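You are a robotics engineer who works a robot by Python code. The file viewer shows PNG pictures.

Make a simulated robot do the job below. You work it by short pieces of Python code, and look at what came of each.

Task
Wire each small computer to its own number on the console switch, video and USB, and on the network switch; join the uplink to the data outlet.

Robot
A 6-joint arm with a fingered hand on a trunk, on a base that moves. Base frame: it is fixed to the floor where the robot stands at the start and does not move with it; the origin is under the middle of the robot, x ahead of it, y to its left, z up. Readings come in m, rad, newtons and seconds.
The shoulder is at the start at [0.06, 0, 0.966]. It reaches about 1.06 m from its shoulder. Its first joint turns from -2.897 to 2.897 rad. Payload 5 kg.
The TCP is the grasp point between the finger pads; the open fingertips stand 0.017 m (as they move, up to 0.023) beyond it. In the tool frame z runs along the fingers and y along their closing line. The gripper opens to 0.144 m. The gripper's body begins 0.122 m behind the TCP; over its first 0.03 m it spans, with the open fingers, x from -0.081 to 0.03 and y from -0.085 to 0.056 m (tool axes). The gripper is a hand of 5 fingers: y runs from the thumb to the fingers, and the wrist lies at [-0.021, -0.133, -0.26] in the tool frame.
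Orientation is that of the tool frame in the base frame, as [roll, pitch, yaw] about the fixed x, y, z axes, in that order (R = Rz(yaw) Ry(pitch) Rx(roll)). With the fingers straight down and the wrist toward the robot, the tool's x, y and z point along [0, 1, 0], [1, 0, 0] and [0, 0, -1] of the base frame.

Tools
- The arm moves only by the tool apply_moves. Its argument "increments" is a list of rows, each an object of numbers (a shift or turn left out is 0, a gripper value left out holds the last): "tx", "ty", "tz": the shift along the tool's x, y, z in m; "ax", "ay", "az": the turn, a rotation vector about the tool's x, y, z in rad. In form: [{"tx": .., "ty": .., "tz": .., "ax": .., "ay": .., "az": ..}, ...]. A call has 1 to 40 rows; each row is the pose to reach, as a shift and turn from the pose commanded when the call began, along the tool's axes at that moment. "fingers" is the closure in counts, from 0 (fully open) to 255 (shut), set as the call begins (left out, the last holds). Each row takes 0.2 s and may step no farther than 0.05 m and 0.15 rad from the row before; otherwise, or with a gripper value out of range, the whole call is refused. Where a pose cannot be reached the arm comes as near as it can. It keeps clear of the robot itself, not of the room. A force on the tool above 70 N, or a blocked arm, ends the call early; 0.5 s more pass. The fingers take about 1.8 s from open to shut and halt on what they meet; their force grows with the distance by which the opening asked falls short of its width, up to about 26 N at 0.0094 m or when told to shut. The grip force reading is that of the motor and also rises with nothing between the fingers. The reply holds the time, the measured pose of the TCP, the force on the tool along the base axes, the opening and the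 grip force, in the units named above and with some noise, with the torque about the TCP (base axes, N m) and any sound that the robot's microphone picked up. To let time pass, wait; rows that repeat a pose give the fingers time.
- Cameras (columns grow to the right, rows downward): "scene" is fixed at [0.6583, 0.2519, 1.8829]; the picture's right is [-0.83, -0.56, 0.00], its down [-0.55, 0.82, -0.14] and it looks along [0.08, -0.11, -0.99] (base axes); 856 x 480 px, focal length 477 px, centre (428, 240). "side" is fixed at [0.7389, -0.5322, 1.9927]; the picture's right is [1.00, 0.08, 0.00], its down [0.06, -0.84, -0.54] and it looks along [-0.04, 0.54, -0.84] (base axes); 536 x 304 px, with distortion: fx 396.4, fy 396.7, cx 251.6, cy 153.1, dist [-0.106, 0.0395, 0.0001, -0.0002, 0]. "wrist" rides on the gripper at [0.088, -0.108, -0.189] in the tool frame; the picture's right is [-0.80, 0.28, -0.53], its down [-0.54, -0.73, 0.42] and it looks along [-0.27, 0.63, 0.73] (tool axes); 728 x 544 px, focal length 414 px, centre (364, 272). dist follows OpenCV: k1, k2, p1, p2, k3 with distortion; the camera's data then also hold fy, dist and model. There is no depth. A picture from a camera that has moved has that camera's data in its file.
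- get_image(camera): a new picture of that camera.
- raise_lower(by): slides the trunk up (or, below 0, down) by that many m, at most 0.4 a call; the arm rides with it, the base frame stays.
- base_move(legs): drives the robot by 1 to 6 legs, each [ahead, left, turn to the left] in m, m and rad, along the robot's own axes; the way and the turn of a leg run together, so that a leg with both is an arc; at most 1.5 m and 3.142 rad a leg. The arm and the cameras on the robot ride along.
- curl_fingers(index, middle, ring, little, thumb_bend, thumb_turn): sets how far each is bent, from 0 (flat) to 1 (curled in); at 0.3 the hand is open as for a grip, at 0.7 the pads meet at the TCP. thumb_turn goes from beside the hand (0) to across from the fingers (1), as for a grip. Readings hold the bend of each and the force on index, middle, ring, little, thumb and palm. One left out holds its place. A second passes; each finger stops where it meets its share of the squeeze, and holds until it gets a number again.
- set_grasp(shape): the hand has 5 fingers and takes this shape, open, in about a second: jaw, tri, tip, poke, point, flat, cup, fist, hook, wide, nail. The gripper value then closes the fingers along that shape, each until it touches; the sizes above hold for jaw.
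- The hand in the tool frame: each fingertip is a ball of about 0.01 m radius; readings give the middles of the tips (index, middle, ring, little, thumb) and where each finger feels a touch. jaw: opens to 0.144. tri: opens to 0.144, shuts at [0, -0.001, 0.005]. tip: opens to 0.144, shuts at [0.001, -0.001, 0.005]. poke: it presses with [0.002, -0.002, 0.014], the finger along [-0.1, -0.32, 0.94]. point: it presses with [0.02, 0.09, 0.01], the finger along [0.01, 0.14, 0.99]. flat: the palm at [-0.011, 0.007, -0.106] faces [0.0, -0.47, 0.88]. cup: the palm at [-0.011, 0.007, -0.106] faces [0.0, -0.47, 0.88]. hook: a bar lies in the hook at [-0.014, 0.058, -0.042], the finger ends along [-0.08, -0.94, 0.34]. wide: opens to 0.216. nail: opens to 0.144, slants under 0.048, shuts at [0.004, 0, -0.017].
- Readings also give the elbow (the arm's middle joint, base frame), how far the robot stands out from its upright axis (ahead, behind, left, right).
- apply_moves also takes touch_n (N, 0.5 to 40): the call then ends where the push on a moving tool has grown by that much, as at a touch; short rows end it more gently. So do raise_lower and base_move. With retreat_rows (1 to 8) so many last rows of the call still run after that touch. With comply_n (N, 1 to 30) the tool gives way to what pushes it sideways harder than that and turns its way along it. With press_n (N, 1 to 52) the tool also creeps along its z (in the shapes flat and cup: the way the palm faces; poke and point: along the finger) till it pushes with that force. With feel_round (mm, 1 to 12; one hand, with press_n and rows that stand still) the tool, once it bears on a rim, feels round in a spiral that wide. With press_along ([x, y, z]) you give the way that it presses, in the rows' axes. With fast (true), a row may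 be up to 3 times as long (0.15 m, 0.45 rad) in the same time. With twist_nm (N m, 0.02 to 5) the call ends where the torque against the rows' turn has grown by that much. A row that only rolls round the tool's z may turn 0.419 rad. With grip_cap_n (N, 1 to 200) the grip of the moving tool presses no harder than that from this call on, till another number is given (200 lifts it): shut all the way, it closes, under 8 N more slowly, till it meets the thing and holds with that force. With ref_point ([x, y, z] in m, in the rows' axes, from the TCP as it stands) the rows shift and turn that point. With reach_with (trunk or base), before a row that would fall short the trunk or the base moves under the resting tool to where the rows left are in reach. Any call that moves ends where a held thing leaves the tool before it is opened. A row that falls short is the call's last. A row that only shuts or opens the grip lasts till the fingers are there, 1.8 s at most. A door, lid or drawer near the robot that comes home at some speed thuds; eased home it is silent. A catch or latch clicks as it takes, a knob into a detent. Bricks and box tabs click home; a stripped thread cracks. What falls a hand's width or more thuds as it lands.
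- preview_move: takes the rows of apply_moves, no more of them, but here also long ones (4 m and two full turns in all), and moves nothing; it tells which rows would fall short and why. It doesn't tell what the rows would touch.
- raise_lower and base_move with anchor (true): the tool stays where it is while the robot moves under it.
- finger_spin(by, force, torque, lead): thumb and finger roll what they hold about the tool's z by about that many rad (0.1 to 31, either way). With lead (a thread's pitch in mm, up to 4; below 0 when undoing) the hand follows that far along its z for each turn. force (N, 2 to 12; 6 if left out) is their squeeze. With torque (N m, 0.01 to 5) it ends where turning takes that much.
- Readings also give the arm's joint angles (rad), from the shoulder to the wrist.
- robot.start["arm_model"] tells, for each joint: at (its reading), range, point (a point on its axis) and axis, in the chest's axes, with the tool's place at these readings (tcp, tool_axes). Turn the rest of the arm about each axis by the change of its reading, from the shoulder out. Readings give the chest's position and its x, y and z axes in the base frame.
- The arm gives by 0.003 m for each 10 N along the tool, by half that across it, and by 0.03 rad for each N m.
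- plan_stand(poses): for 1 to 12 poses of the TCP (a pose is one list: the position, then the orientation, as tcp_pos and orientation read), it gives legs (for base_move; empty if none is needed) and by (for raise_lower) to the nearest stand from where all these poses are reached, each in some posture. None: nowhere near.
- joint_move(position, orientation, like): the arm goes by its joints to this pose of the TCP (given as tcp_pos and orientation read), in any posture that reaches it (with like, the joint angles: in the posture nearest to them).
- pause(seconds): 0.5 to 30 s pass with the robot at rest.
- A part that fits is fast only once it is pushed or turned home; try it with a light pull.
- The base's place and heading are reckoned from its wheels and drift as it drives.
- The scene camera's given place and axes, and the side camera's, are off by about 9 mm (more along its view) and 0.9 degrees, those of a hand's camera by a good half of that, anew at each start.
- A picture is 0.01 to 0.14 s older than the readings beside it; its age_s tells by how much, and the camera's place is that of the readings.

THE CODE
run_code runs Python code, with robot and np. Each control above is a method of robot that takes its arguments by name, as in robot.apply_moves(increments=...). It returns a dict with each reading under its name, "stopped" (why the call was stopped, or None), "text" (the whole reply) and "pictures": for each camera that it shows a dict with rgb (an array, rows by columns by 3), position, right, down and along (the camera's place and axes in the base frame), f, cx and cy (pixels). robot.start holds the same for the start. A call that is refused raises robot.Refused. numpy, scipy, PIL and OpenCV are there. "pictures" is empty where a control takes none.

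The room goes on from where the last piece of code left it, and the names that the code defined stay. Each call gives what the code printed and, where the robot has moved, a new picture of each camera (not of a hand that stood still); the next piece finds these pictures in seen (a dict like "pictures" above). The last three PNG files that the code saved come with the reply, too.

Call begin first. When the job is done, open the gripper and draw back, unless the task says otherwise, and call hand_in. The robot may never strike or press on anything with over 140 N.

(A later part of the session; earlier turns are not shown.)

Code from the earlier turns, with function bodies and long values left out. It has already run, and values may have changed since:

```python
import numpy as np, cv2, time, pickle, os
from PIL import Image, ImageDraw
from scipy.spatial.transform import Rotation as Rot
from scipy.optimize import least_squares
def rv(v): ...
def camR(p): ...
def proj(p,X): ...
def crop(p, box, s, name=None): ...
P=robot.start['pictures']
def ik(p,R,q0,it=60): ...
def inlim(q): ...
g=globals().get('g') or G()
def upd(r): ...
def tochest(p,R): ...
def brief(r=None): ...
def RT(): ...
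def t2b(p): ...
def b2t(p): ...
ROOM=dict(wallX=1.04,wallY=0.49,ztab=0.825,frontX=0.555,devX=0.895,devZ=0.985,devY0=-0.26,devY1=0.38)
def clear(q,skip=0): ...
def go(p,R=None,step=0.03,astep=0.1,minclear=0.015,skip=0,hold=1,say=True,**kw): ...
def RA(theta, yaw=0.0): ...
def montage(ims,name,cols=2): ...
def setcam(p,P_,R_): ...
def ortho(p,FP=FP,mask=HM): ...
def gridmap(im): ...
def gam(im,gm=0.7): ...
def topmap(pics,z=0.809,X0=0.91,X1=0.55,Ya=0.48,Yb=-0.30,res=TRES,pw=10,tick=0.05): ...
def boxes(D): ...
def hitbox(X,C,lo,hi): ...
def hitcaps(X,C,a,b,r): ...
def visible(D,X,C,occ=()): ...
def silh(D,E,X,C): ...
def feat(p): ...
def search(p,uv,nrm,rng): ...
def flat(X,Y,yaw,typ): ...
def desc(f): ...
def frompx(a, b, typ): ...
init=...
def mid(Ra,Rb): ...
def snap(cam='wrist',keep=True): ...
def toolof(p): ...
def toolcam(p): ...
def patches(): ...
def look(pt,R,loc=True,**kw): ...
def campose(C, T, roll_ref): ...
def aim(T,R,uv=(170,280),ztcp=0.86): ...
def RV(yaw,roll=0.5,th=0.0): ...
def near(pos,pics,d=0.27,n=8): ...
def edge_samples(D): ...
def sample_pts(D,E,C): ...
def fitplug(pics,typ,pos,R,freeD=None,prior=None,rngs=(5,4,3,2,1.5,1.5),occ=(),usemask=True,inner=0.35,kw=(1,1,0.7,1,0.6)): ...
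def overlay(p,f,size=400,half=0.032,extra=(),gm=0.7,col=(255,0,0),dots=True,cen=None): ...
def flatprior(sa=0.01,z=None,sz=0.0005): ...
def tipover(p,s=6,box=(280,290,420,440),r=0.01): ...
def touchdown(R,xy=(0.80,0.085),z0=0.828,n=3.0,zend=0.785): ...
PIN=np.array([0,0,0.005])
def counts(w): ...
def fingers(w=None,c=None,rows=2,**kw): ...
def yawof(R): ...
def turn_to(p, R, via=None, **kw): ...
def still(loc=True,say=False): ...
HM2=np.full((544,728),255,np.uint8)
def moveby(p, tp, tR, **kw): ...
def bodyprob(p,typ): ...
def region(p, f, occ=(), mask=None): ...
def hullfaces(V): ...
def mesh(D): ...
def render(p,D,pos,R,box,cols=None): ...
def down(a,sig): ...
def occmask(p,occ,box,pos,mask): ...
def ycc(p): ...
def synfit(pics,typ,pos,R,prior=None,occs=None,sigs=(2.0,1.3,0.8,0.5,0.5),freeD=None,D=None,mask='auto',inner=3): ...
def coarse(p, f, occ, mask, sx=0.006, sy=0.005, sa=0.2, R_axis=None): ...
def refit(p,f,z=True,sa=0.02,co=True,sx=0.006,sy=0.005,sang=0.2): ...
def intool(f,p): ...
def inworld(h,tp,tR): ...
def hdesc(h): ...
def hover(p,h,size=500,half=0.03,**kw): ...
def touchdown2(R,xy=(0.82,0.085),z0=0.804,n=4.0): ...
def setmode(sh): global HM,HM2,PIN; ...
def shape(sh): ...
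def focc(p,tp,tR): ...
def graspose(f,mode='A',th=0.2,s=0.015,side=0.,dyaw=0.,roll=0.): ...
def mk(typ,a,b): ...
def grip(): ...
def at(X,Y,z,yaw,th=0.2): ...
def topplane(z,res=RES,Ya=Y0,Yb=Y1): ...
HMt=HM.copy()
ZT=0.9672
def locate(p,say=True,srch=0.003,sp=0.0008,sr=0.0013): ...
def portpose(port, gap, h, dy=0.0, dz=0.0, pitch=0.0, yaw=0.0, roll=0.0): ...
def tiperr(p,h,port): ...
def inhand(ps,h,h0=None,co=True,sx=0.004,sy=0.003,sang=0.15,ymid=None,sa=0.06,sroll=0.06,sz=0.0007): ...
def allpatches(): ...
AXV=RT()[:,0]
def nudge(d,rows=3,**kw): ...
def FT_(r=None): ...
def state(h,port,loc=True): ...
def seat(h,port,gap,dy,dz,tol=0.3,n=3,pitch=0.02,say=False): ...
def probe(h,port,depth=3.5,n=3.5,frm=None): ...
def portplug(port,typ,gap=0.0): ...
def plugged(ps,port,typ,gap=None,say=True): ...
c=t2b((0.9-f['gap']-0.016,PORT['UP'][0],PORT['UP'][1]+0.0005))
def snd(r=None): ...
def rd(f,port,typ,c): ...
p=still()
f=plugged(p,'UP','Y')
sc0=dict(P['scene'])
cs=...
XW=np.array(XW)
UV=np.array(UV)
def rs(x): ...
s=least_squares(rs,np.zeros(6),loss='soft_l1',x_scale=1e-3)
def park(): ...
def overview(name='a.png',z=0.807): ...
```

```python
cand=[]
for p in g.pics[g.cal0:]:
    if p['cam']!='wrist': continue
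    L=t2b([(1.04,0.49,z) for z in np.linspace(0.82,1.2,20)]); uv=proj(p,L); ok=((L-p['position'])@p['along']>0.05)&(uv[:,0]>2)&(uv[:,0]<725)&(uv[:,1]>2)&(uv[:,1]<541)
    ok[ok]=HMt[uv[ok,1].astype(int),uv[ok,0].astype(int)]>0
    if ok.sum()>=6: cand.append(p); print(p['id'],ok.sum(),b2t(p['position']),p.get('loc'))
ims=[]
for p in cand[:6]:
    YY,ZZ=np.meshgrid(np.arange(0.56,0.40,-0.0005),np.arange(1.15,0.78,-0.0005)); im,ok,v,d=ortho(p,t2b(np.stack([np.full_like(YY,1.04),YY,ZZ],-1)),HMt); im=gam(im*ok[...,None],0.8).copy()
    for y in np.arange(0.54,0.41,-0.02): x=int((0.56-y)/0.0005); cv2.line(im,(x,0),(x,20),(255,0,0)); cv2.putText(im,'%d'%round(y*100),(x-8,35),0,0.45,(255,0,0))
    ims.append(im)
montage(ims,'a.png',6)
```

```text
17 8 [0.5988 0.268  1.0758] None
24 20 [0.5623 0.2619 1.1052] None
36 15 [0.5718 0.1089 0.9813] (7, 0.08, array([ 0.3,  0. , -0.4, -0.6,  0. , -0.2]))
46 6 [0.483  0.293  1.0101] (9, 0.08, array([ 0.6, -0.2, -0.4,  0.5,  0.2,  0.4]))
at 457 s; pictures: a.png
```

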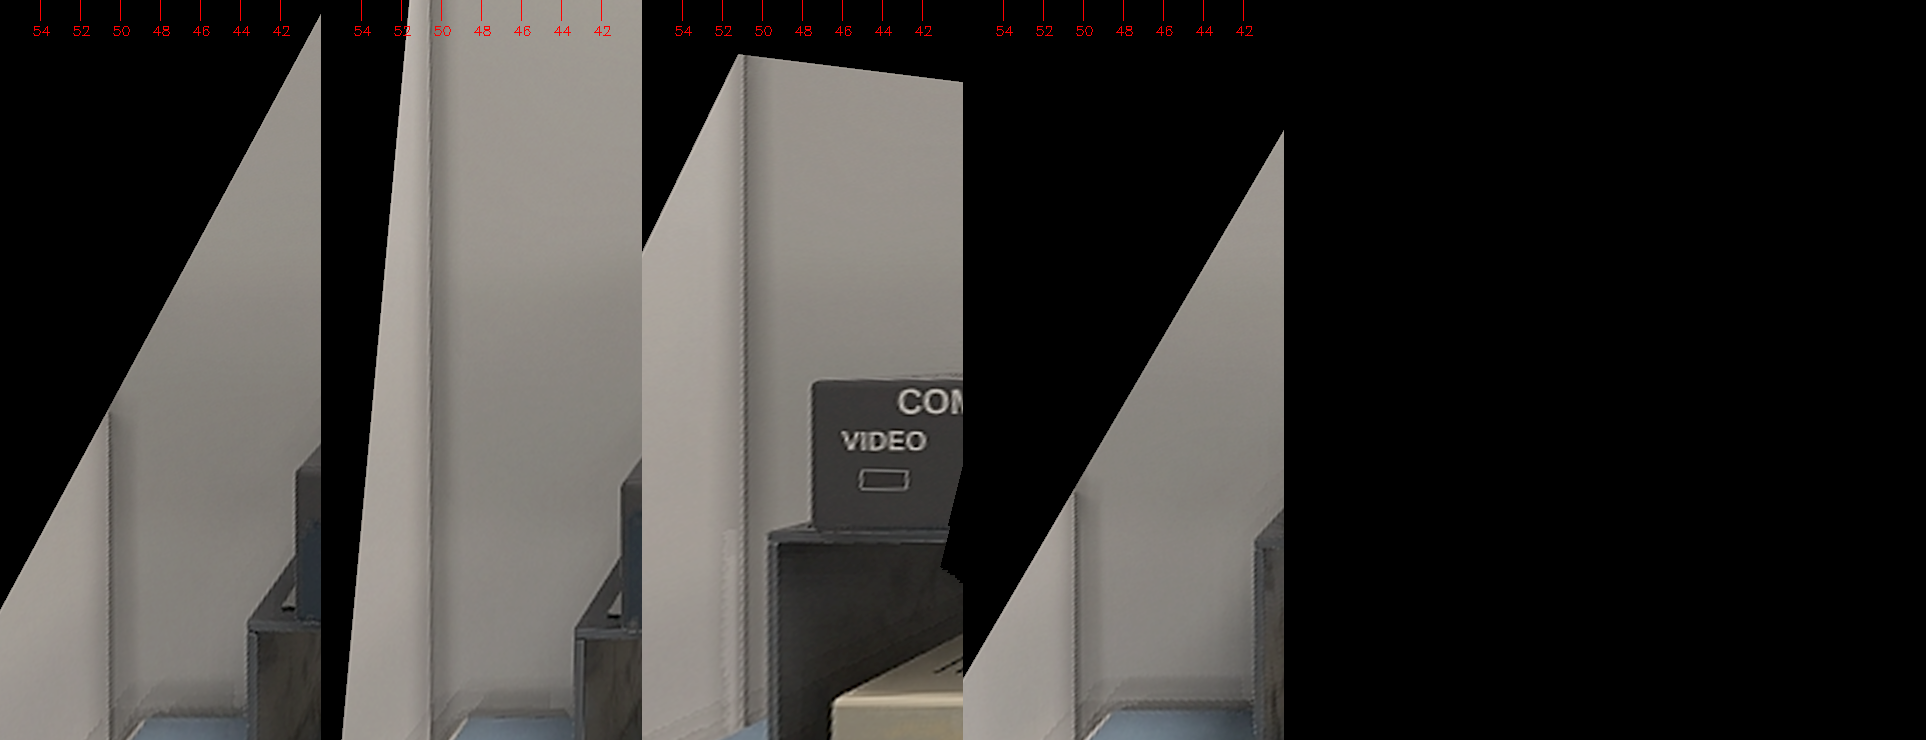

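```python
ROOM.update(wallX=1.028,wallY=0.499)
lib13 = r'''
def at(X,Y,z,yaw,th=0.2,roll=0.,off=(0,0,0)):
    R=RA(th,np.radians(yaw))@rv([roll,0,0]); return t2b((X,Y,z))-R@(PIN+np.array(off)),R
def local(pics,X,Y,half=0.1,z=0.807,res=0.00025):
    return topmap(pics,z,X+half,X-half,Y+half,Y-half,res,tick=0.02)
def survey(X,Y,yaws=(60,100),z=0.86,uv=(190,300)):
    out=[]
    for yw in yaws:
        R=RV(np.radians(yw),0.4); pt=aim((X,Y,0.805),R,uv=uv,ztcp=z)
        if g.p[2]<0.85: go(g.p+[0,0,0.86-g.p[2]],minclear=-0.03,say=False)
        turn_to(t2b(pt),R,say=False,minclear=0.008); out.append(still())
    return out
def mkp(typ,X,Y,yaw,z=None):
    pos,R=flat(X,Y,np.radians(yaw),typ)
    if z: pos[2]=z
    return dict(pos=pos,R=R,typ=typ,D=g.DIM[typ])
def fitfree(ps,f,sx=0.008,sy=0.008,sang=0.3,sa=0.15,sz=0.003):
    occs=[focc(q,*toolof(q)) for q in ps]; f=dict(f); f['D']=g.DIM[f['typ']]
    pos,R=coarse(ps[0],f,occs[0],HM2,sx,sy,sang); z0=ROOM['ztab']+f['D'][2]/2+0.0003
    return synfit(ps,f['typ'],pos,R,prior=flatprior(sa,z0,sz),occs=occs,sigs=(1.5,1.0,0.6,0.5))
'''
open('lib13.py','w').write(lib13); exec(lib13)
go(t2b((0.66,0.0,0.95)),RA(0.0,1.5),say=False)
ps=survey(0.705,0.15)
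fa=fitfree(ps,mkp('W',0.712,0.137,-112)); fb=fitfree(ps,mkp('W',0.691,0.143,-104)); print(desc(fa),desc(fb))
Image.fromarray(local(ps,0.705,0.15)).save('a.png')
```

```text
W pos [0.7108 0.1375 0.8019] yaw/pitch/roll [-112.9    3.6    1.1] n 2 rms 0.25 sd [0.08 0.09 0.68] W pos [0.6913 0.1435 0.8014] yaw/pitch/roll [-104.2    3.4    1.4] n 2 rms 0.23 sd [0.05 0.1  0.69]
at 465 s; pictures: scene, wrist, side, a.png
```

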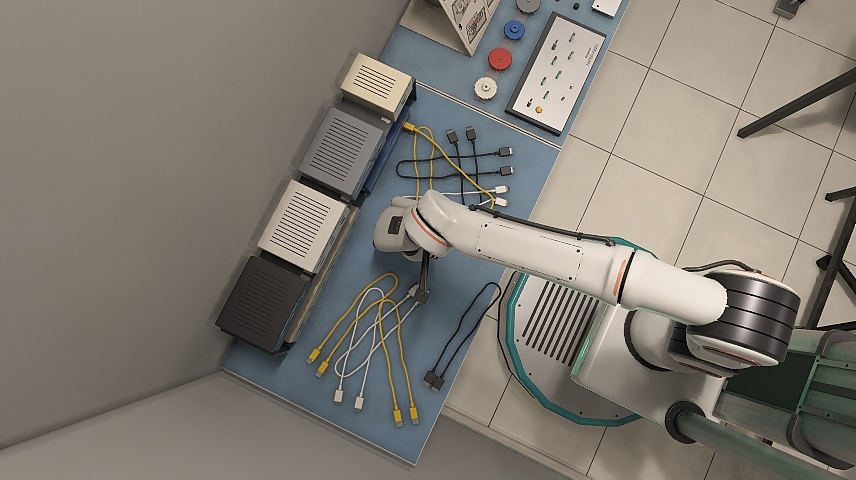

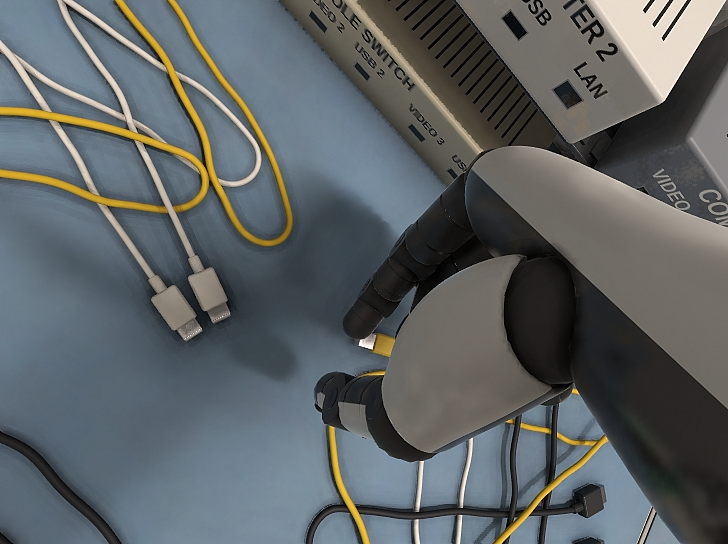

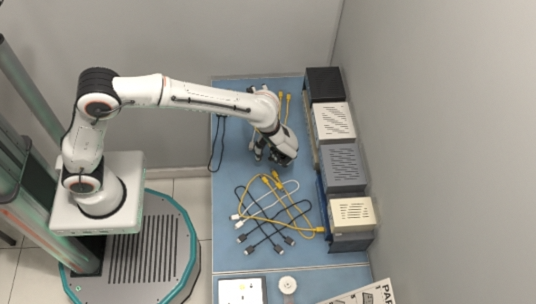

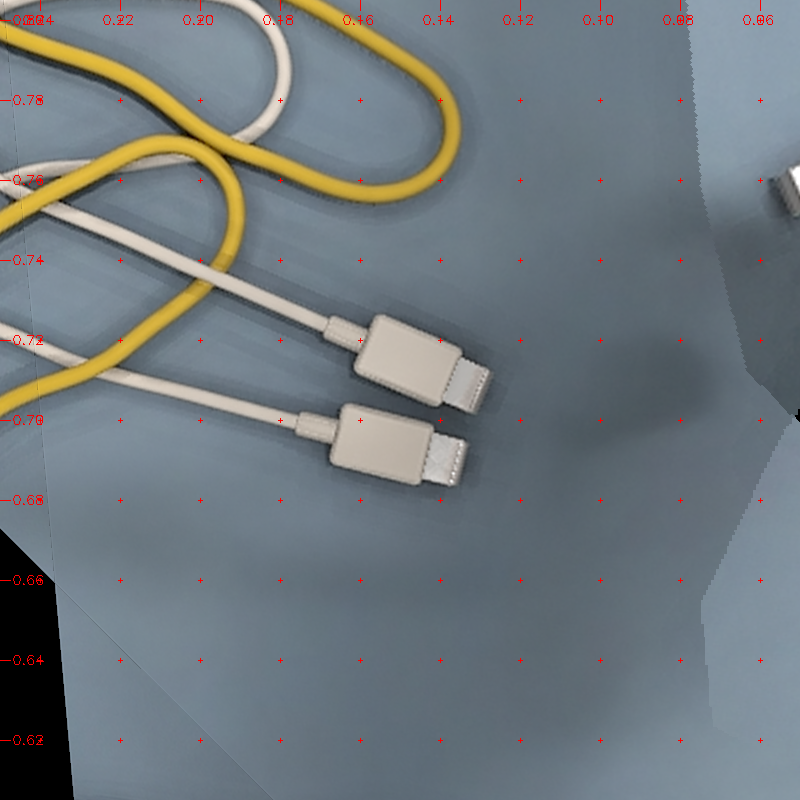

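```python
r=fingers(0.06,grip_cap_n=200); idx=np.array(r['fingertips'][0])+[0,0.001,0]-PIN; print(idx)
ZB=ROOM['ztab']+0.0125
turn_to(*at(0.7155,0.180,0.85,72,0.17,0.04,idx),say=False); go(*at(0.7155,0.180,0.825,72,0.17,0.04,idx),minclear=-0.01,say=False)
p=still(); a,A=toolof(p); print(b2t(a+A@(PIN+idx)))
moveby(p,*at(0.7155,0.180,0.820,72,0.17,0.04,idx),minclear=-0.01,say=False)
r=go(g.p-[0,0,0.012],step=0.001,minclear=-0.05,touch_n=3.0,hold=0); print(grip())
nudge([0,0,0.0008]); p1=still()
r=go(g.p+RT()@[-0.04,-0.002,0],step=0.004,minclear=-0.05,touch_n=6); p2=still(); print(grip())
nudge([0.004,0,0]); go(g.p+[0,0,0.04],minclear=-0.05,step=0.01)
ps=survey(0.69,0.15,yaws=(90,))
montage([crop(p1,(200,200,500,500),2.66),local(ps,0.69,0.14)],'a.png')
```

```text
[-0.0003  0.0415  0.0011]
[0.7162 0.1806 0.827 ]
t 474.6 p [0.642, 0.2879, 0.819] o [-3.101, -0.164, 1.403] F [0.6, -0.5, 0.4] w 0.0589 ff [0.3, 0.0, 0.0, 0.0, 0.0, 0.0] q [-0.459, 0.079, 0.0, 2.203, -0.93, 0.492, 1.365] stop stopped in row 11: the force on the tool changed by as much as was asked; the commanded pose now lies on the row's line, as far along as the tool got
w 0.0589 ff 0.1/[0.3, 0.0, 0.0, 0.0, 0.0, 0.0] tips [-0.0003, 0.0405, 0.0061] [-0.0005, -0.04, 0.0033] touch [[-0.0063, 0.0421, 0.0158], None, None, None, None] F [0.6, -0.5, 0.4]
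t 478.3 p [0.6046, 0.2792, 0.8206] o [-3.101, -0.166, 1.403] F [0.7, 0.6, -0.2] w 0.059 ff [0.0, 0.0, 0.1, 0.1, 0.0, 0.0] q [-0.499, -0.017, 0.0, 2.309, -0.974, 0.508, 1.433] stop None
w 0.059 ff 0.2/[0.0, 0.1, 0.0, 0.0, 0.0, 0.0] tips [-0.0003, 0.0405, 0.0061] [-0.0005, -0.04, 0.0033] touch None F [-0.12, 0.19, 0.35]
t 480.9 p [0.6066, 0.2802, 0.8607] o [-3.101, -0.166, 1.403] F [-0.4, -1.1, -0.5] w 0.0589 ff [0.1, 0.0, 0.0, 0.1, 0.1, 0.0] q [-0.497, -0.077, 0.0, 2.258, -0.846, 0.6, 1.236] stop None
at 484 s; pictures: scene, wrist, side, a.png
```

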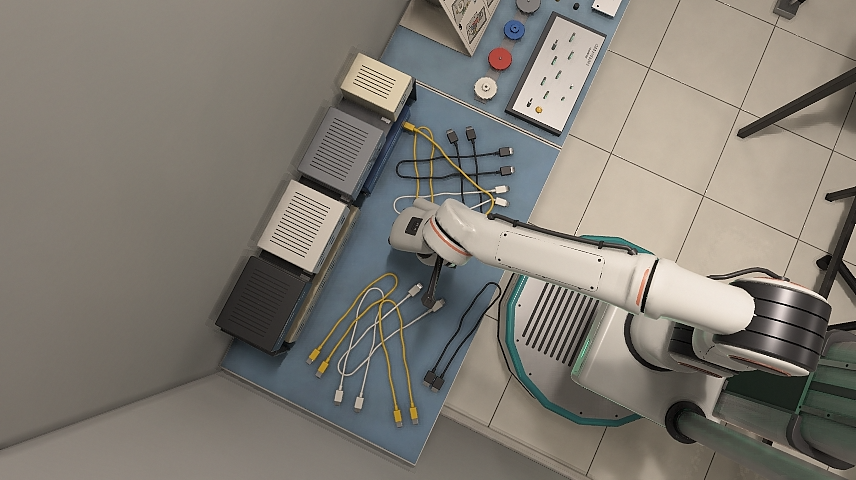

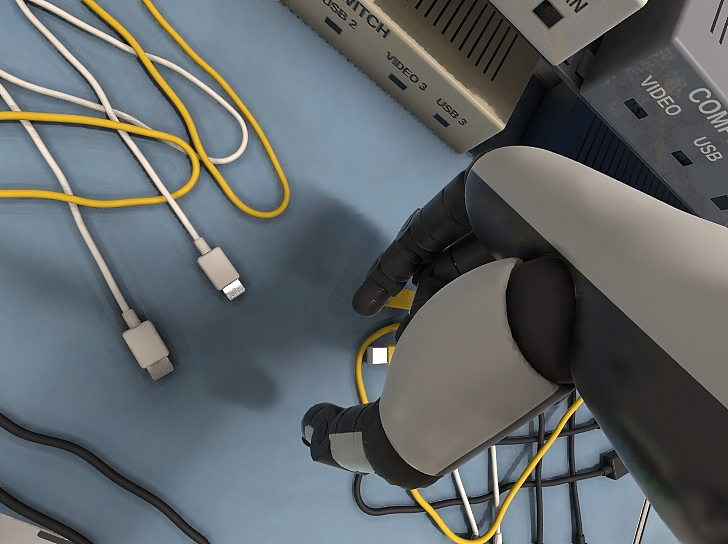

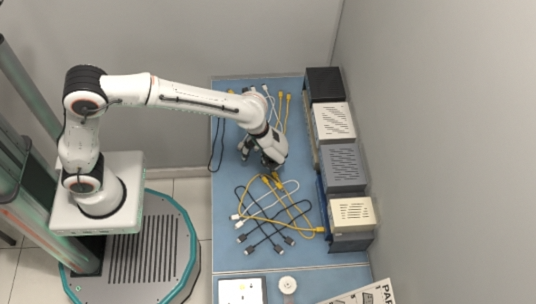

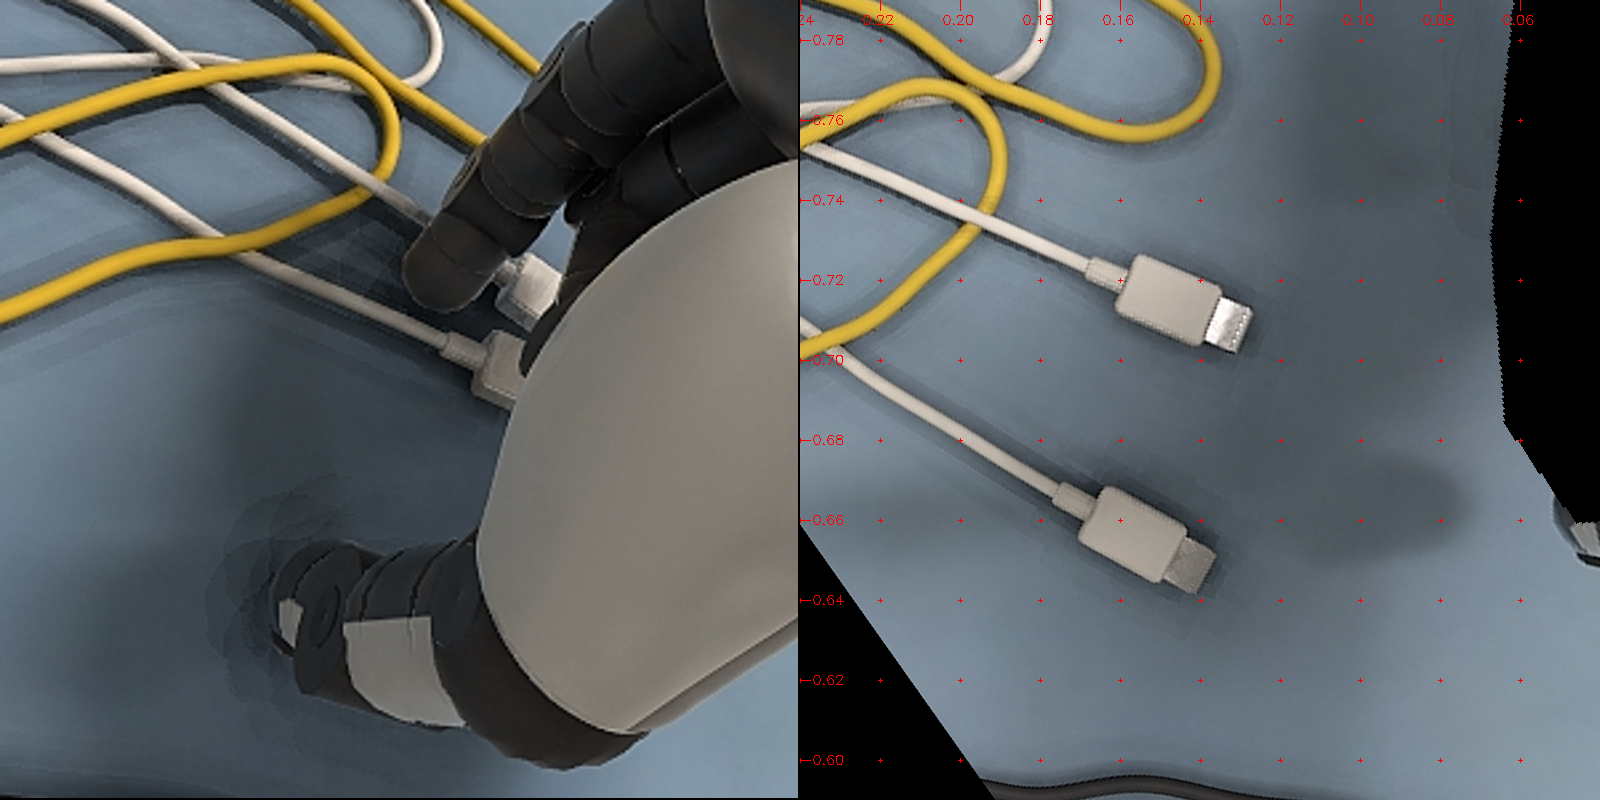

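```python
fb=refit(ps[0],mkp('W',0.650,0.147,-119)); print(desc(fb))
setmode('nail')
def sweep(X,Y,yaw,dz=0,dx=0,dy=0,th=0.18,z=0.811):
    sv=g.cp.copy(); g.cp=g.cp+RT()@np.array([dx,dy,dz]); q=np.array([-0.3,0.4,0,1.8,-1.1,1.3,1.9]); worst=9; em=0; cl=(9,)
    for yw in np.linspace(0,yaw,int(abs(yaw)/8)+2):
        for zz in (z,z+0.04):
            q2,e=ik(*tochest(*at(X,Y,zz,yw,th)),q); worst=min(worst,inlim(q2)); em=max(em,e)
        q=q2
    cl=clear(ik(*tochest(*at(X,Y,z,yaw,th)),q)[0],15); g.cp=sv
    return round(worst,2),round(em,3),cl,q.round(2)
for dz in (-0.15,0,0.1,0.2):
    for dx,dy in ((0,0),(0.06,0),(0,0.1)): print(dz,dx,dy,sweep(0.657,0.16,-119,dz,dx,dy))
setmode('tip')
```

```text
W pos [0.6508 0.1467 0.8047] yaw/pitch/roll [-119.    -0.1   -0.4] n 1 rms 0.15 sd [0.09 0.1  0.29]
-0.15 0 0 (-0.6, 0.035, (np.float64(0.0717), 'j6', 'dev'), array([-0.26,  0.62,  0.  ,  1.03, -0.93,  2.86,  2.75]))
-0.15 0.06 0 (-0.09, 0.0, (np.float64(0.0717), 'j6', 'dev'), array([-0.29,  0.43,  0.  ,  1.32, -0.67,  2.56,  3.  ]))
-0.15 0 0.1 (-0.73, 0.021, (np.float64(0.0717), 'j6', 'dev'), array([-0.11,  0.56,  0.  ,  1.13, -1.09,  2.91,  2.52]))
0 0 0 (-0.2, 0.0, (np.float64(0.0717), 'j6', 'dev'), array([-0.26,  0.7 ,  0.  ,  1.27, -0.45,  2.19,  3.16]))
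0 0.06 0 (-0.27, 0.0, (np.float64(0.0717), 'j6', 'dev'), array([-0.29,  0.54,  0.  ,  1.54, -0.35,  2.03,  3.24]))
0 0 0.1 (-0.05, 0.0, (np.float64(0.0717), 'j6', 'dev'), array([-0.11,  0.65,  0.  ,  1.36, -0.54,  2.2 ,  3.  ]))
0.1 0 0 (-0.26, 0.0, (np.float64(0.0717), 'j6', 'dev'), array([-0.26,  0.82,  0.  ,  1.33, -0.31,  1.94,  3.24]))
0.1 0.06 0 (-0.31, 0.0, (np.float64(0.0717), 'j6', 'dev'), array([-0.29,  0.68,  0.  ,  1.59, -0.22,  1.78,  3.3 ]))
0.1 0 0.1 (-0.14, 0.0, (np.float64(0.0717), 'j6', 'dev'), array([-0.11,  0.77,  0.  ,  1.41, -0.4 ,  1.93,  3.11]))
0.2 0 0 (-0.3, 0.0, (np.float64(0.0717), 'j6', 'dev'), array([-0.26,  0.99,  0.  ,  1.3 , -0.22,  1.75,  3.29]))
0.2 0.06 0 (-0.34, 0.0, (np.float64(0.0717), 'j6', 'dev'), array([-0.29,  0.86,  0.  ,  1.56, -0.13,  1.58,  3.33]))
0.2 0 0.1 (-0.19, 0.0, (np.float64(0.0717), 'j6', 'dev'), array([-0.11,  0.94,  0.  ,  1.39, -0.3 ,  1.74,  3.17]))
at 484 s; pictures: none, as the robot has not moved
```

```python
lib14 = r'''
def graspose(f,th=0.18,s=0.014,side=0.,rev=False,roll=0.,dyaw=0.):
    yaw=yawof(f['R'])+dyaw+(np.pi if rev else 0); R=RA(th,yaw)@rv([roll,0,0]); c=f['pos']+f['R']@np.array([-s,side,0]); c[2]=ROOM['ztab']+g.pinh
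    return c-R@(PIN+[0,-0.0006,0]),R
def hoverplug(f,sh='nail',rev=False,extra=0.008,th=0.18,s=0.014,side=0.,roll=0.,up=0.016,z=True,zup=0.05,sa=0.03):
    if g.p[2]<0.84: go(g.p+[0,0,0.85-g.p[2]],minclear=-0.04,say=False)
    if g.shape!=sh: shape(sh)
    fingers(f['D'][1]+extra,grip_cap_n=200)
    tp,tR=graspose(f,th,s,side,rev,roll); turn_to(tp+[0,0,zup],tR,say=False,minclear=0.005); go(tp+[0,0,up],tR,minclear=0.002,say=False)
    p=still(); f=refit(p,f,z=z,sa=sa); print('hover',desc(f),'loc',p.get('loc'),'w',g.r['width']); g.ims=[overlay(p,f,500,0.045)]
    g.gp=dict(th=th,s=s,side=side,rev=rev,roll=roll); g.hp=p
    return f
def grab(f,caps=(5,10),lift=0.012,press=3,z=True,sa=0.03):
    tp,tR=graspose(f,**g.gp); moveby(g.hp,tp+[0,0,0.005],tR,minclear=-0.02,step=0.005,say=False)
    r=go(g.p-[0,0,0.010],step=0.001,minclear=-0.05,touch_n=3.5,hold=0,say=False) if False else nudge_touch([0,0,-0.010],3.5)
    ax=[float(a) for a in g.R.T@np.array([0,0,-1.])]
    upd(robot.apply_moves(increments=[{}]*4,press_n=press,press_along=ax)); p=snap(); print('down z %.4f'%b2t(g.p+g.R@PIN)[2],grip())
    # the nails stand on the bench: that fixes the camera's height
    dz=(ROOM['ztab']+g.pinh)-(toolof(p)[0]+toolof(p)[1]@PIN)[2]; print('height fix %.4f'%dz)
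    if abs(dz)<0.002: p['position']=p['position']+[0,0,dz*0.5]
    f0=refit(p,f,z=z,sa=sa); h0=intool(f0,p); h0.pop('h0',None); print('open ',hdesc(h0)); g.ims.append(hover(p,h0))
    if abs(dz)>0.003: print('NOT DOWN'); return None
    upd(robot.apply_moves(increments=[{}]*6,fingers=255,grip_cap_n=caps[0],press_n=press,press_along=ax))
    for c in caps[1:]: fingers(c=255,rows=3,grip_cap_n=c)
    p=snap(); h=inhand(p,h0,h0); print('shut ',hdesc(h),'\n',grip()); g.ims.append(hover(p,h))
    if lift:
        go(g.p+[0,0,lift],step=0.003,minclear=-0.05,say=False); h=check(h)
    return h
def nudge_touch(d,n,step=0.001,**kw):
    t=g.R.T@(RT()@np.asarray(d,float)); m=int(np.ceil(np.linalg.norm(t)/step))
    return upd(robot.apply_moves(increments=[dict(tx=float(t[0]*k/m),ty=float(t[1]*k/m),tz=float(t[2]*k/m)) for k in range(1,m+1)],touch_n=n,**kw))
def check(h,loc=False,**kw):
    p=still(loc); h=inhand(p,h,**kw); g.lastp=p; print('held ',hdesc(h),'ff',g.r['finger forces'][0],g.r['finger forces'][4],'w',g.r['width']); g.ims.append(hover(p,h)); return h
def plugpose(h,X,Y,z,yaw,pitch=0.):
    # tool pose with the held plug's shoulder at X,Y,z
    Rp=RT()@rv([0,0,np.radians(yaw)])@rv([0,-pitch,0]); h0=h.get('h0',h); tR=Rp@h0['R'].T
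    return t2b((X,Y,z))-tR@h0['pos'],tR
def carry(h,wps,step=0.01,every=1,minclear=-0.002):
    for k,wp in enumerate(wps):
        r=go(*plugpose(h,*wp),step=step,astep=0.06,minclear=minclear,say=False)
        if r['stopped']: print('STOP',r['stopped']); g.lost=True; return h
        if k%every==every-1 or k==len(wps)-1:
            h=check(h); d=Rot.from_matrix(h['h0']['R'].T@h['R']).as_rotvec()
            if abs(d[0])>0.25 or abs(d[2])>0.2 or abs(d[1])>0.35: print('SHIFTED',d); g.lost=True; return h
    g.lost=False; return h
def setdown(h,w=0.008):
    z=b2t(g.p+g.R@PIN)[2]; zt=ROOM['ztab']+g.pinh
    if z>zt+0.012: go(g.p+[0,0,zt+0.01-z],step=0.005,minclear=-0.03,say=False)
    r=nudge_touch([0,0,-0.013],3.0); print('set z %.4f'%b2t(g.p+g.R@PIN)[2],r['stopped'] is not None)
    fingers(h['D'][1]+w,rows=3); g.ims.append(crop(snap(),(250,250,450,450),2.5)); go(g.p+[0,0,0.035],step=0.006,minclear=-0.05,say=False)
def show(name='a.png',cols=None):
    ims=g.ims[-8:]; montage(ims,name,cols or min(4,len(ims))); g.ims=[]
'''
open('lib14.py','w').write(lib14); exec(lib14)
f=hoverplug(fb,rev=True,s=0.013)
h=grab(f)
show()
```

```text
hover W pos [0.6376 0.1488 0.8047] yaw/pitch/roll [-141.8    0.2   -0. ] n 1 rms 0.19 sd [0.64 0.72 0.3 ] loc (26, 0.47, array([-0.4,  0.2, -0.1, -0.6,  0.3, -0. ])) w 0.0237
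down z 0.8102 w 0.0246 ff 0.1/[0.6, 0.1, 0.0, 0.1, 1.8, 0.1] tips [0.0022, 0.0223, -0.0161] [0.0031, -0.0231, -0.018] touch [[-0.0028, 0.015, -0.0074], None, None, None, [-0.0022, -0.0146, -0.006]] F [-0.33, 0.1, 2.23]
height fix 0.0002
open  W tilt -8.0 yaw 17.6 roll 1.8 pinch(mm) [-7.1 -3.4  5.3] tip [-11.8   7.9 -13.6] rms 0.31 sd [0.14 0.22 0.28 1.08 0.88 0.57]
shut  W tilt -6.0 yaw 10.6 roll 2.3 pinch(mm) [-6.1  0.9  5.4] tip [-12.4   1.7 -13.3] rms 0.42 sd [0.24 0.34 0.48 1.59 0.88 0.6 ] 
 w 0.012 ff 9.7/[8.1, 0.0, 0.0, 0.0, 8.0, 0.1] tips [0.0045, 0.0154, -0.016] [0.0043, -0.0177, -0.0184] touch [[0.0015, 0.0061, -0.0103], None, None, None, [0.005, -0.01, -0.0151]] F [0.14, 0.12, 1.38]
held  W tilt -5.8 yaw 11.3 roll 2.1 pinch(mm) [-6.   1.5  5.2] tip [-12.3   1.3 -13.4] rms 0.49 sd [0.23 0.34 0.46 1.67 0.89 0.62] ff 6.7 6.7 w 0.011
at 501 s; pictures: scene, wrist, side, a.png
```

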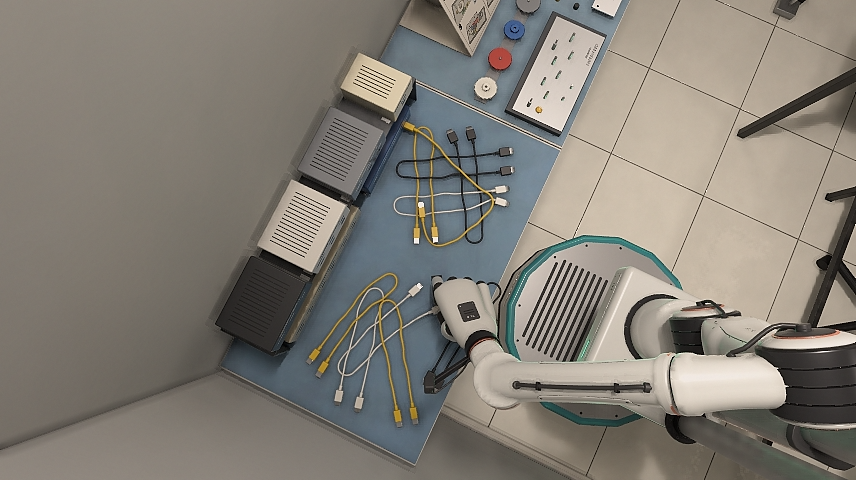

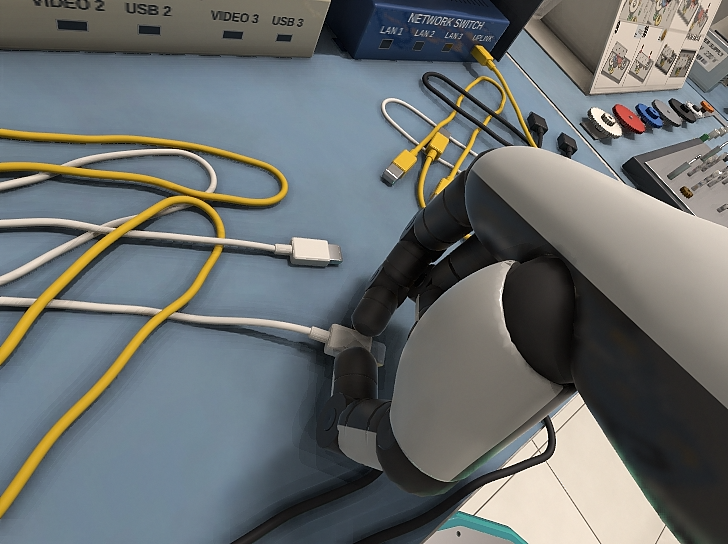

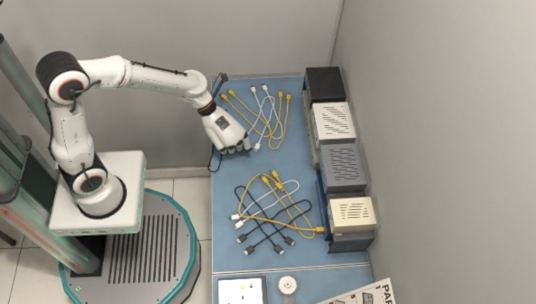

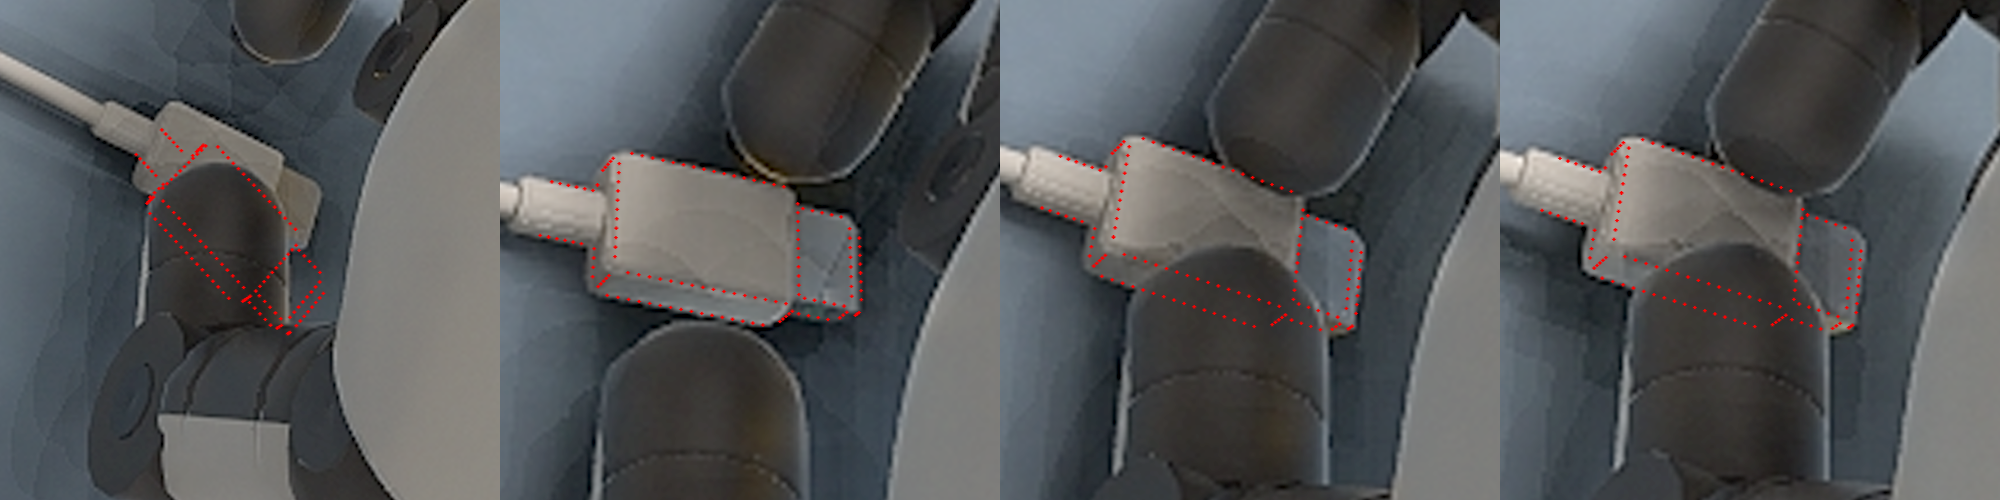

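```python
lib15 = r'''
def bodyprob(p,typ):
    key='bp2'+typ
    if key not in p:
        lab=cv2.cvtColor(p['rgb'].astype(np.float32)/255,cv2.COLOR_RGB2Lab); L,a,b=lab[...,0],lab[...,1],lab[...,2]
        sg=lambda x:1/(1+np.exp(-np.clip(x,-30,30)))
        if typ=='Y': m=sg((b-20)/4)
        elif typ=='W': m=sg((b-0.5)/1.2)*sg((20-b)/3)*sg((L-24)/3)
        else: m=sg((29-L)/3)*sg((b+3)/1.5)
        p[key]=m.astype(np.float32)
    return p[key]
def refit(p,f,z=True,sa=0.02,co=True,sx=0.006,sy=0.005,sang=0.2):
    ps=p if isinstance(p,list) else [p]; occs=[focc(q,*toolof(q)) for q in ps]; f=dict(f); f['D']=g.DIM[f['typ']]
    pr=flatprior(sa,(ROOM['ztab']+g.DIM[f['typ']][2]/2) if z is True else z,0.0003)
    starts=[(f['pos'],f['R'])]
    if co:
        c=coarse(ps[0],f,occs[0],HM2,sx,sy,sang)
        if np.linalg.norm(c[0]-f['pos'])>0.0012 or Rot.from_matrix(c[1].T@f['R']).magnitude()>0.06: starts.append(c)
    out=[]
    for pos,R in starts:
        r=synfit(ps,f['typ'],pos,R,prior=pr,occs=occs,sigs=(1.5,1.0,0.6,0.5))
        e=fitplug(ps,f['typ'],r['pos'],r['R'],prior=lambda pn,Rn:np.r_[(pn-r['pos'])/1e-5,Rot.from_matrix(r['R'].T@Rn).as_rotvec()/1e-3],occ=occs[0],usemask=HM2,rngs=(1.5,))
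        r['edge']=e['score']; out.append(r)
    r=max(out,key=lambda a:a['edge']); r['moved']=(np.linalg.norm((r['pos']-f['pos'])[:2]),Rot.from_matrix(r['R'].T@f['R']).magnitude()); return r
def hoverplug(f,sh='nail',rev=False,extra=0.008,th=0.18,s=0.014,side=0.,roll=0.,up=0.018,z=True,zup=0.05,sa=0.03,tol=0.004):
    if g.p[2]<0.84: go(g.p+[0,0,0.85-g.p[2]],minclear=-0.04,say=False)
    if g.shape!=sh: shape(sh)
    fingers(f['D'][1]+extra,grip_cap_n=200)
    tp,tR=graspose(f,th,s,side,rev,roll); off=-0.008*tR[:,1]; turn_to(tp+off+[0,0,zup],tR,say=False,minclear=0.005); go(tp+off+[0,0,up],tR,minclear=0.002,say=False)
    p=still(); f2=refit(p,f,z=z,sa=sa); print('hover',desc(f2),'moved %.4f %.2f'%f2['moved'],'edge %.0f'%f2['edge'],'loc',p.get('loc'),'w',g.r['width']); g.ims=[overlay(p,f2,500,0.045)]
    g.gp=dict(th=th,s=s,side=side,rev=rev,roll=roll); g.hp=p; g.f=f2
    if f2['moved'][0]>tol or f2['moved'][1]>0.15 or f2['sd'][:2].max()>0.0004: show(); raise RuntimeError('hover fit doubtful')
    return f2
'''
open('lib15.py','w').write(lib15); exec(lib15)
src=open('lib14.py').read().replace("tp,tR=graspose(f,**g.gp); moveby(g.hp,tp+[0,0,0.005],tR,minclear=-0.02,step=0.005,say=False)","tp,tR=graspose(f,**g.gp); a,A=toolof(g.hp); dp=tp-a; dR=A.T@tR; P0=g.p.copy(); R1=g.R@dR\n    go(P0+dp*[1,1,0],R1,minclear=-0.02,step=0.005,say=False,hold=0); go(P0+dp+[0,0,0.005],R1,minclear=-0.02,step=0.005,say=False)")
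src=src[:src.index('def hoverplug')]+src[src.index('def grab'):]
open('lib14.py','w').write(src); exec(src)
f=inworld(h,*toolof(g.lastp)); setdown(h); p=still(); f['pos'][2]=0.8047; f['R']=rv([0,0,g.psi+yawof(f['R'])]); f=refit(p,f); print(desc(f))
f=hoverplug(f,rev=True,s=0.013)
h=grab(f)
show()
```

```text
set z 0.8107 True
W pos [0.6435 0.1533 0.8047] yaw/pitch/roll [-132.4   -0.1   -0.2] n 1 rms 0.22 sd [0.24 0.27 0.3 ]
hover W pos [0.6435 0.1533 0.8047] yaw/pitch/roll [-131.9    0.3   -0.3] n 1 rms 0.20 sd [0.18 0.21 0.29] moved 0.0000 0.01 edge 65 loc (19, 0.49, array([-0.5,  0.3, -1.1, -0.1,  1. , -0.2])) w 0.0243
down z 0.8109 w 0.0245 ff 0.1/[0.7, 0.1, 0.0, 0.0, 3.3, 0.0] tips [0.0037, 0.022, -0.0156] [0.0031, -0.0234, -0.019] touch [[-0.0038, 0.0157, -0.007], None, None, None, [-0.0014, -0.0152, -0.0066]] F [-0.17, 0.22, 2.53]
height fix -0.0003
open  W tilt -11.0 yaw -0.3 roll 1.2 pinch(mm) [-12.7   0.    6. ] tip [-19.2  -0.3 -15.3] rms 0.19 sd [0.17 0.21 0.28 0.98 1.15 0.79]
shut  W tilt -11.1 yaw 2.1 roll 0.1 pinch(mm) [-12.7   1.1   6.1] tip [-19.3  -0.3 -15.2] rms 0.23 sd [0.25 0.38 0.55 2.04 1.45 0.91] 
 w 0.0106 ff 9.6/[10.3, 0.0, 0.1, 0.0, 10.4, 0.0] tips [0.0041, 0.0135, -0.0155] [0.0031, -0.0176, -0.0179] touch [[0.0017, 0.0072, -0.0114], None, None, None, [0.0014, -0.0086, -0.0125]] F [-0.32, -0.24, 4.56]
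held  W tilt -12.1 yaw 1.5 roll 0.3 pinch(mm) [-12.3   1.4   6.3] tip [-18.9  -0.8 -15.3] rms 0.27 sd [0.26 0.35 0.55 1.86 1.53 0.9 ] ff 7.6 7.6 w 0.0096
at 522 s; pictures: scene, wrist, side, a.png
```

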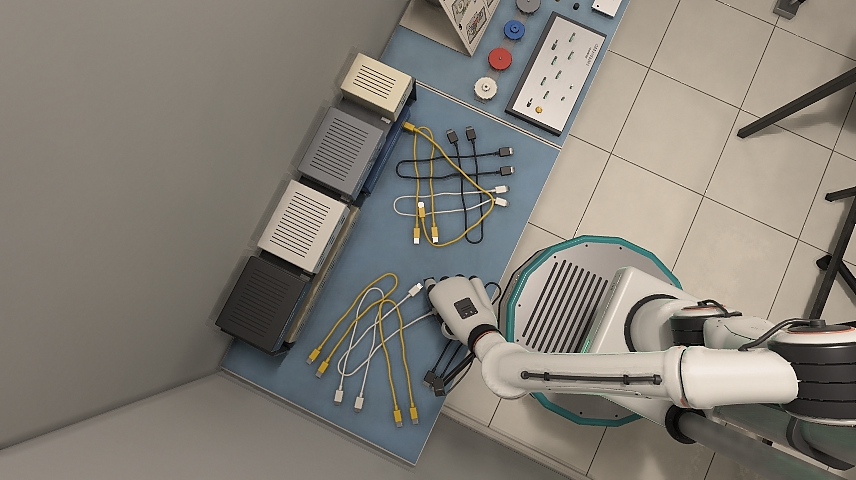

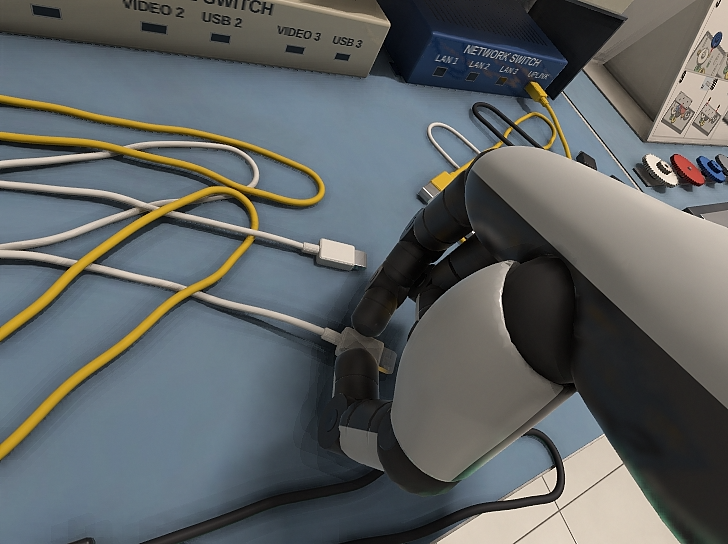

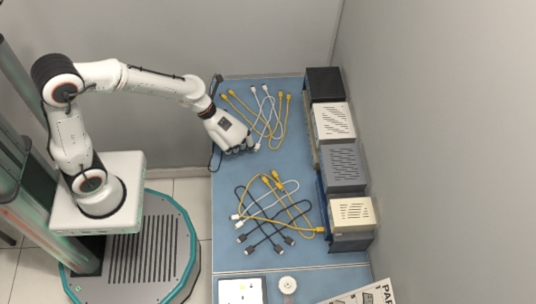

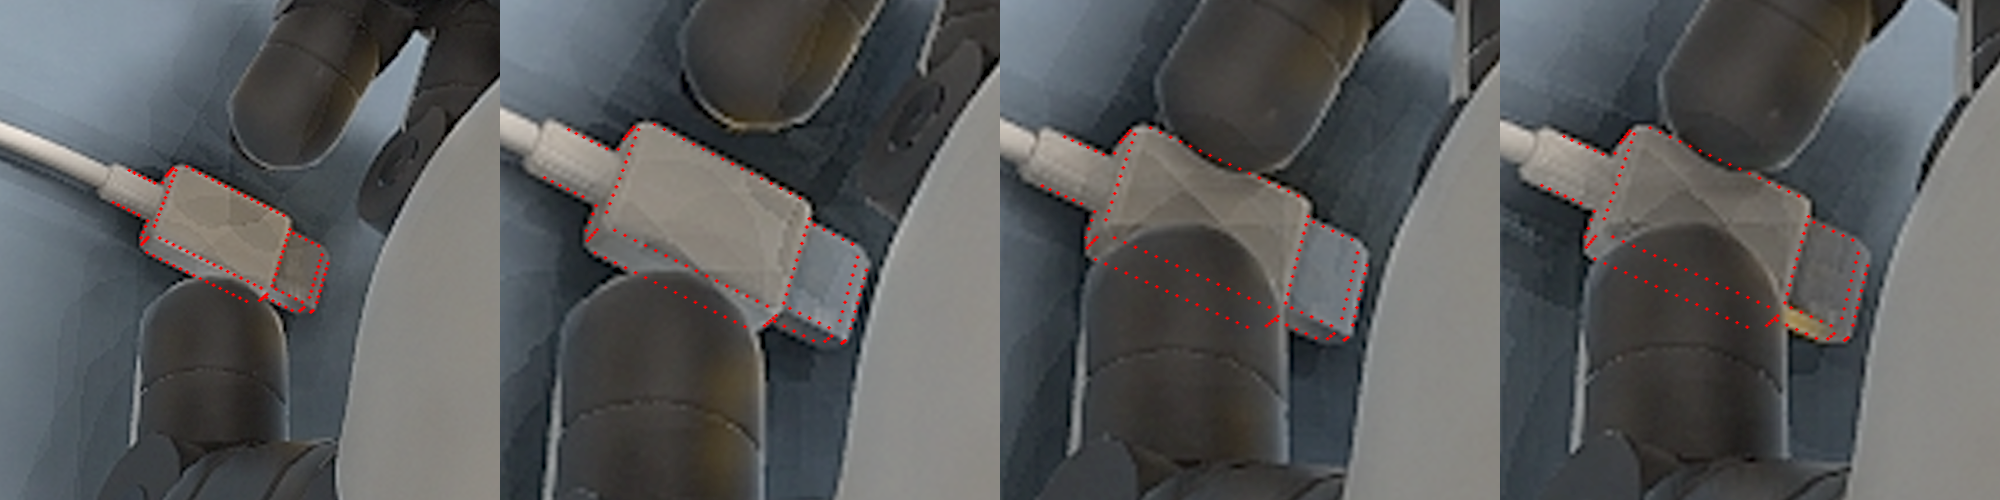

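```python
h=carry(h,[(0.64,0.125,0.819,-110),(0.65,0.095,0.819,-85),(0.675,0.075,0.819,-60),(0.71,0.07,0.819,-35)])
if not g.lost:
    setdown(h)
    p=still(); f=refit(p,mkp('W',0.71,0.07,-40),sx=0.012,sy=0.012,sang=0.5); print(desc(f)); g.ims.append(overlay(p,f,500,0.05))
show()
```

```text
held  W tilt -10.6 yaw 2.2 roll 0.9 pinch(mm) [-12.5   1.4   6.1] tip [-19.1  -0.7 -15. ] rms 0.24 sd [0.24 0.37 0.56 2.05 1.4  0.89] ff 7.6 7.7 w 0.0096
Traceback (most recent call last):
  File "code66", line 2, in <module>
    h=carry(h,[(0.64,0.125,0.819,-110),(0.65,0.095,0.819,-85),(0.675,0.075,0.819,-60),(0.71,0.07,0.819,-35)])
RuntimeError: path not ok {'q': array([-0.1056, -0.0341,  0.    ,  2.3967,  0.9183,  0.2092, -0.8923]), 'err': 0.0, 'lim': 0.137, 'jump': 0.754, 'clear': (np.float64(0.0124), 'hand(0.003, -0.018, -0.018)', 'table')}
at 524 s; pictures: scene, wrist, side
```

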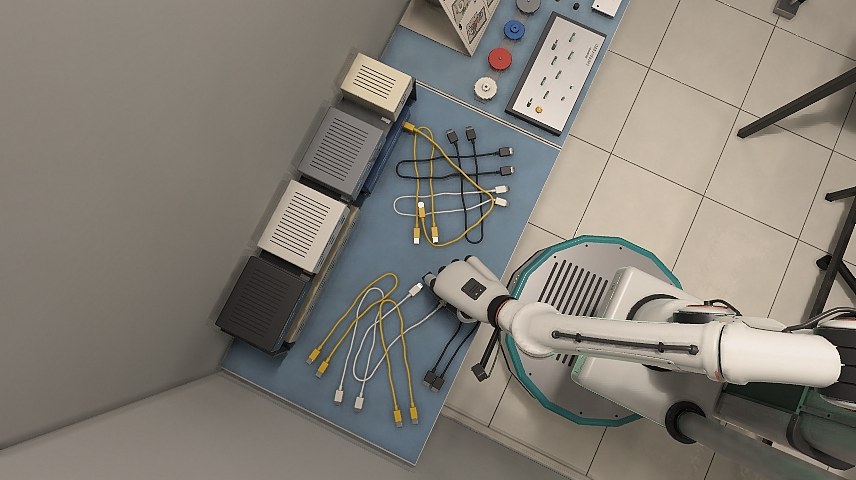

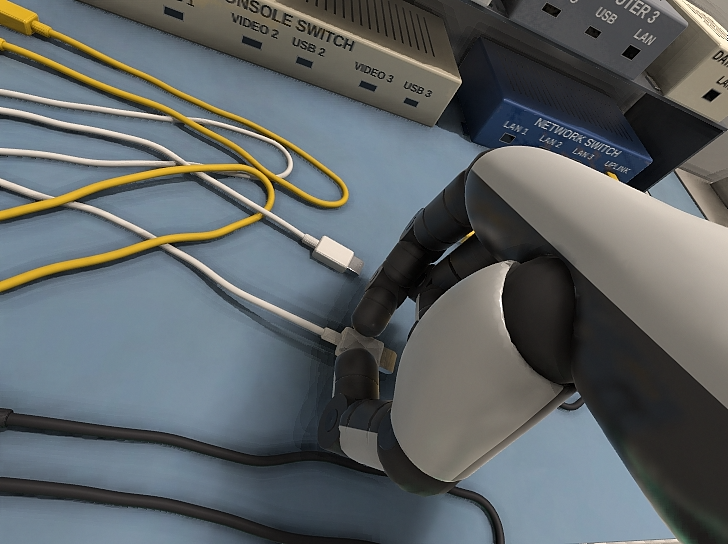

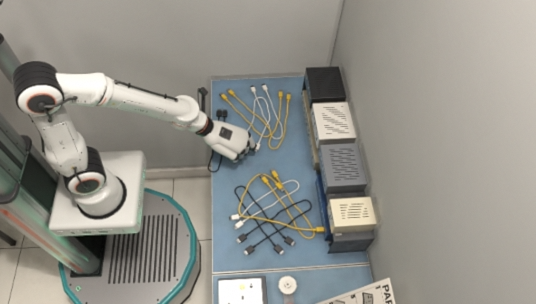

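```python
r=upd(robot.raise_lower(by=-0.09,anchor=True)); brief(r); print(r['chest position'])
h=check(h,loc=True); print(g.lastp.get('loc'))
h=carry(h,[(0.65,0.095,0.819,-85),(0.675,0.075,0.819,-60),(0.71,0.07,0.819,-35)])
if not g.lost:
    setdown(h)
    p=still(); f=refit(p,mkp('W',0.71,0.07,-40),sx=0.012,sy=0.012,sang=0.5); print(desc(f)); g.ims.append(overlay(p,f,500,0.05))
show()
```

```text
t 526.2 p [0.6196, 0.2296, 0.8065] o [3.12, -0.193, 1.369] F [0.0, 0.2, 0.7] w 0.0096 ff [7.6, 0.0, 0.1, 0.0, 7.5, 0.0] q [-0.389, -0.202, 0.0, 2.309, -0.822, 0.583, 1.157] stop None
[0.1171, 0.0087, 0.8775]
held  W tilt -11.1 yaw 1.9 roll 0.3 pinch(mm) [-12.5   1.4   6.1] tip [-19.1  -0.8 -15.2] rms 0.22 sd [0.25 0.39 0.6  2.01 1.51 0.92] ff 7.6 7.4 w 0.0096
(18, 0.49, array([ 0.6,  0.2,  0.3, -1.1, -0.6,  0.3]))
held  W tilt -11.4 yaw 1.6 roll 0.4 pinch(mm) [-12.5   1.6   6.1] tip [-19.1  -1.  -15.3] rms 0.24 sd [0.26 0.35 0.54 2.05 1.36 0.85] ff 7.6 7.5 w 0.0095
held  W tilt -14.5 yaw 2.7 roll 1.5 pinch(mm) [-11.7   3.2   6.8] tip [-18.6  -2.4 -15.7] rms 0.27 sd [0.26 0.38 0.6  1.93 1.56 0.92] ff 8.1 8.1 w 0.0072
held  W tilt -13.8 yaw 1.1 roll 1.3 pinch(mm) [-11.4   2.8   6.8] tip [-18.3  -2.5 -15.3] rms 0.29 sd [0.26 0.39 0.61 1.94 1.62 1.  ] ff 3.9 3.8 w 0.0082
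set z 0.8138 True
W pos [0.7042 0.0634 0.8047] yaw/pitch/roll [-62.7  -0.1  -0. ] n 1 rms 0.14 sd [0.45 0.39 0.29]
at 545 s; pictures: scene, wrist, side, a.png
```

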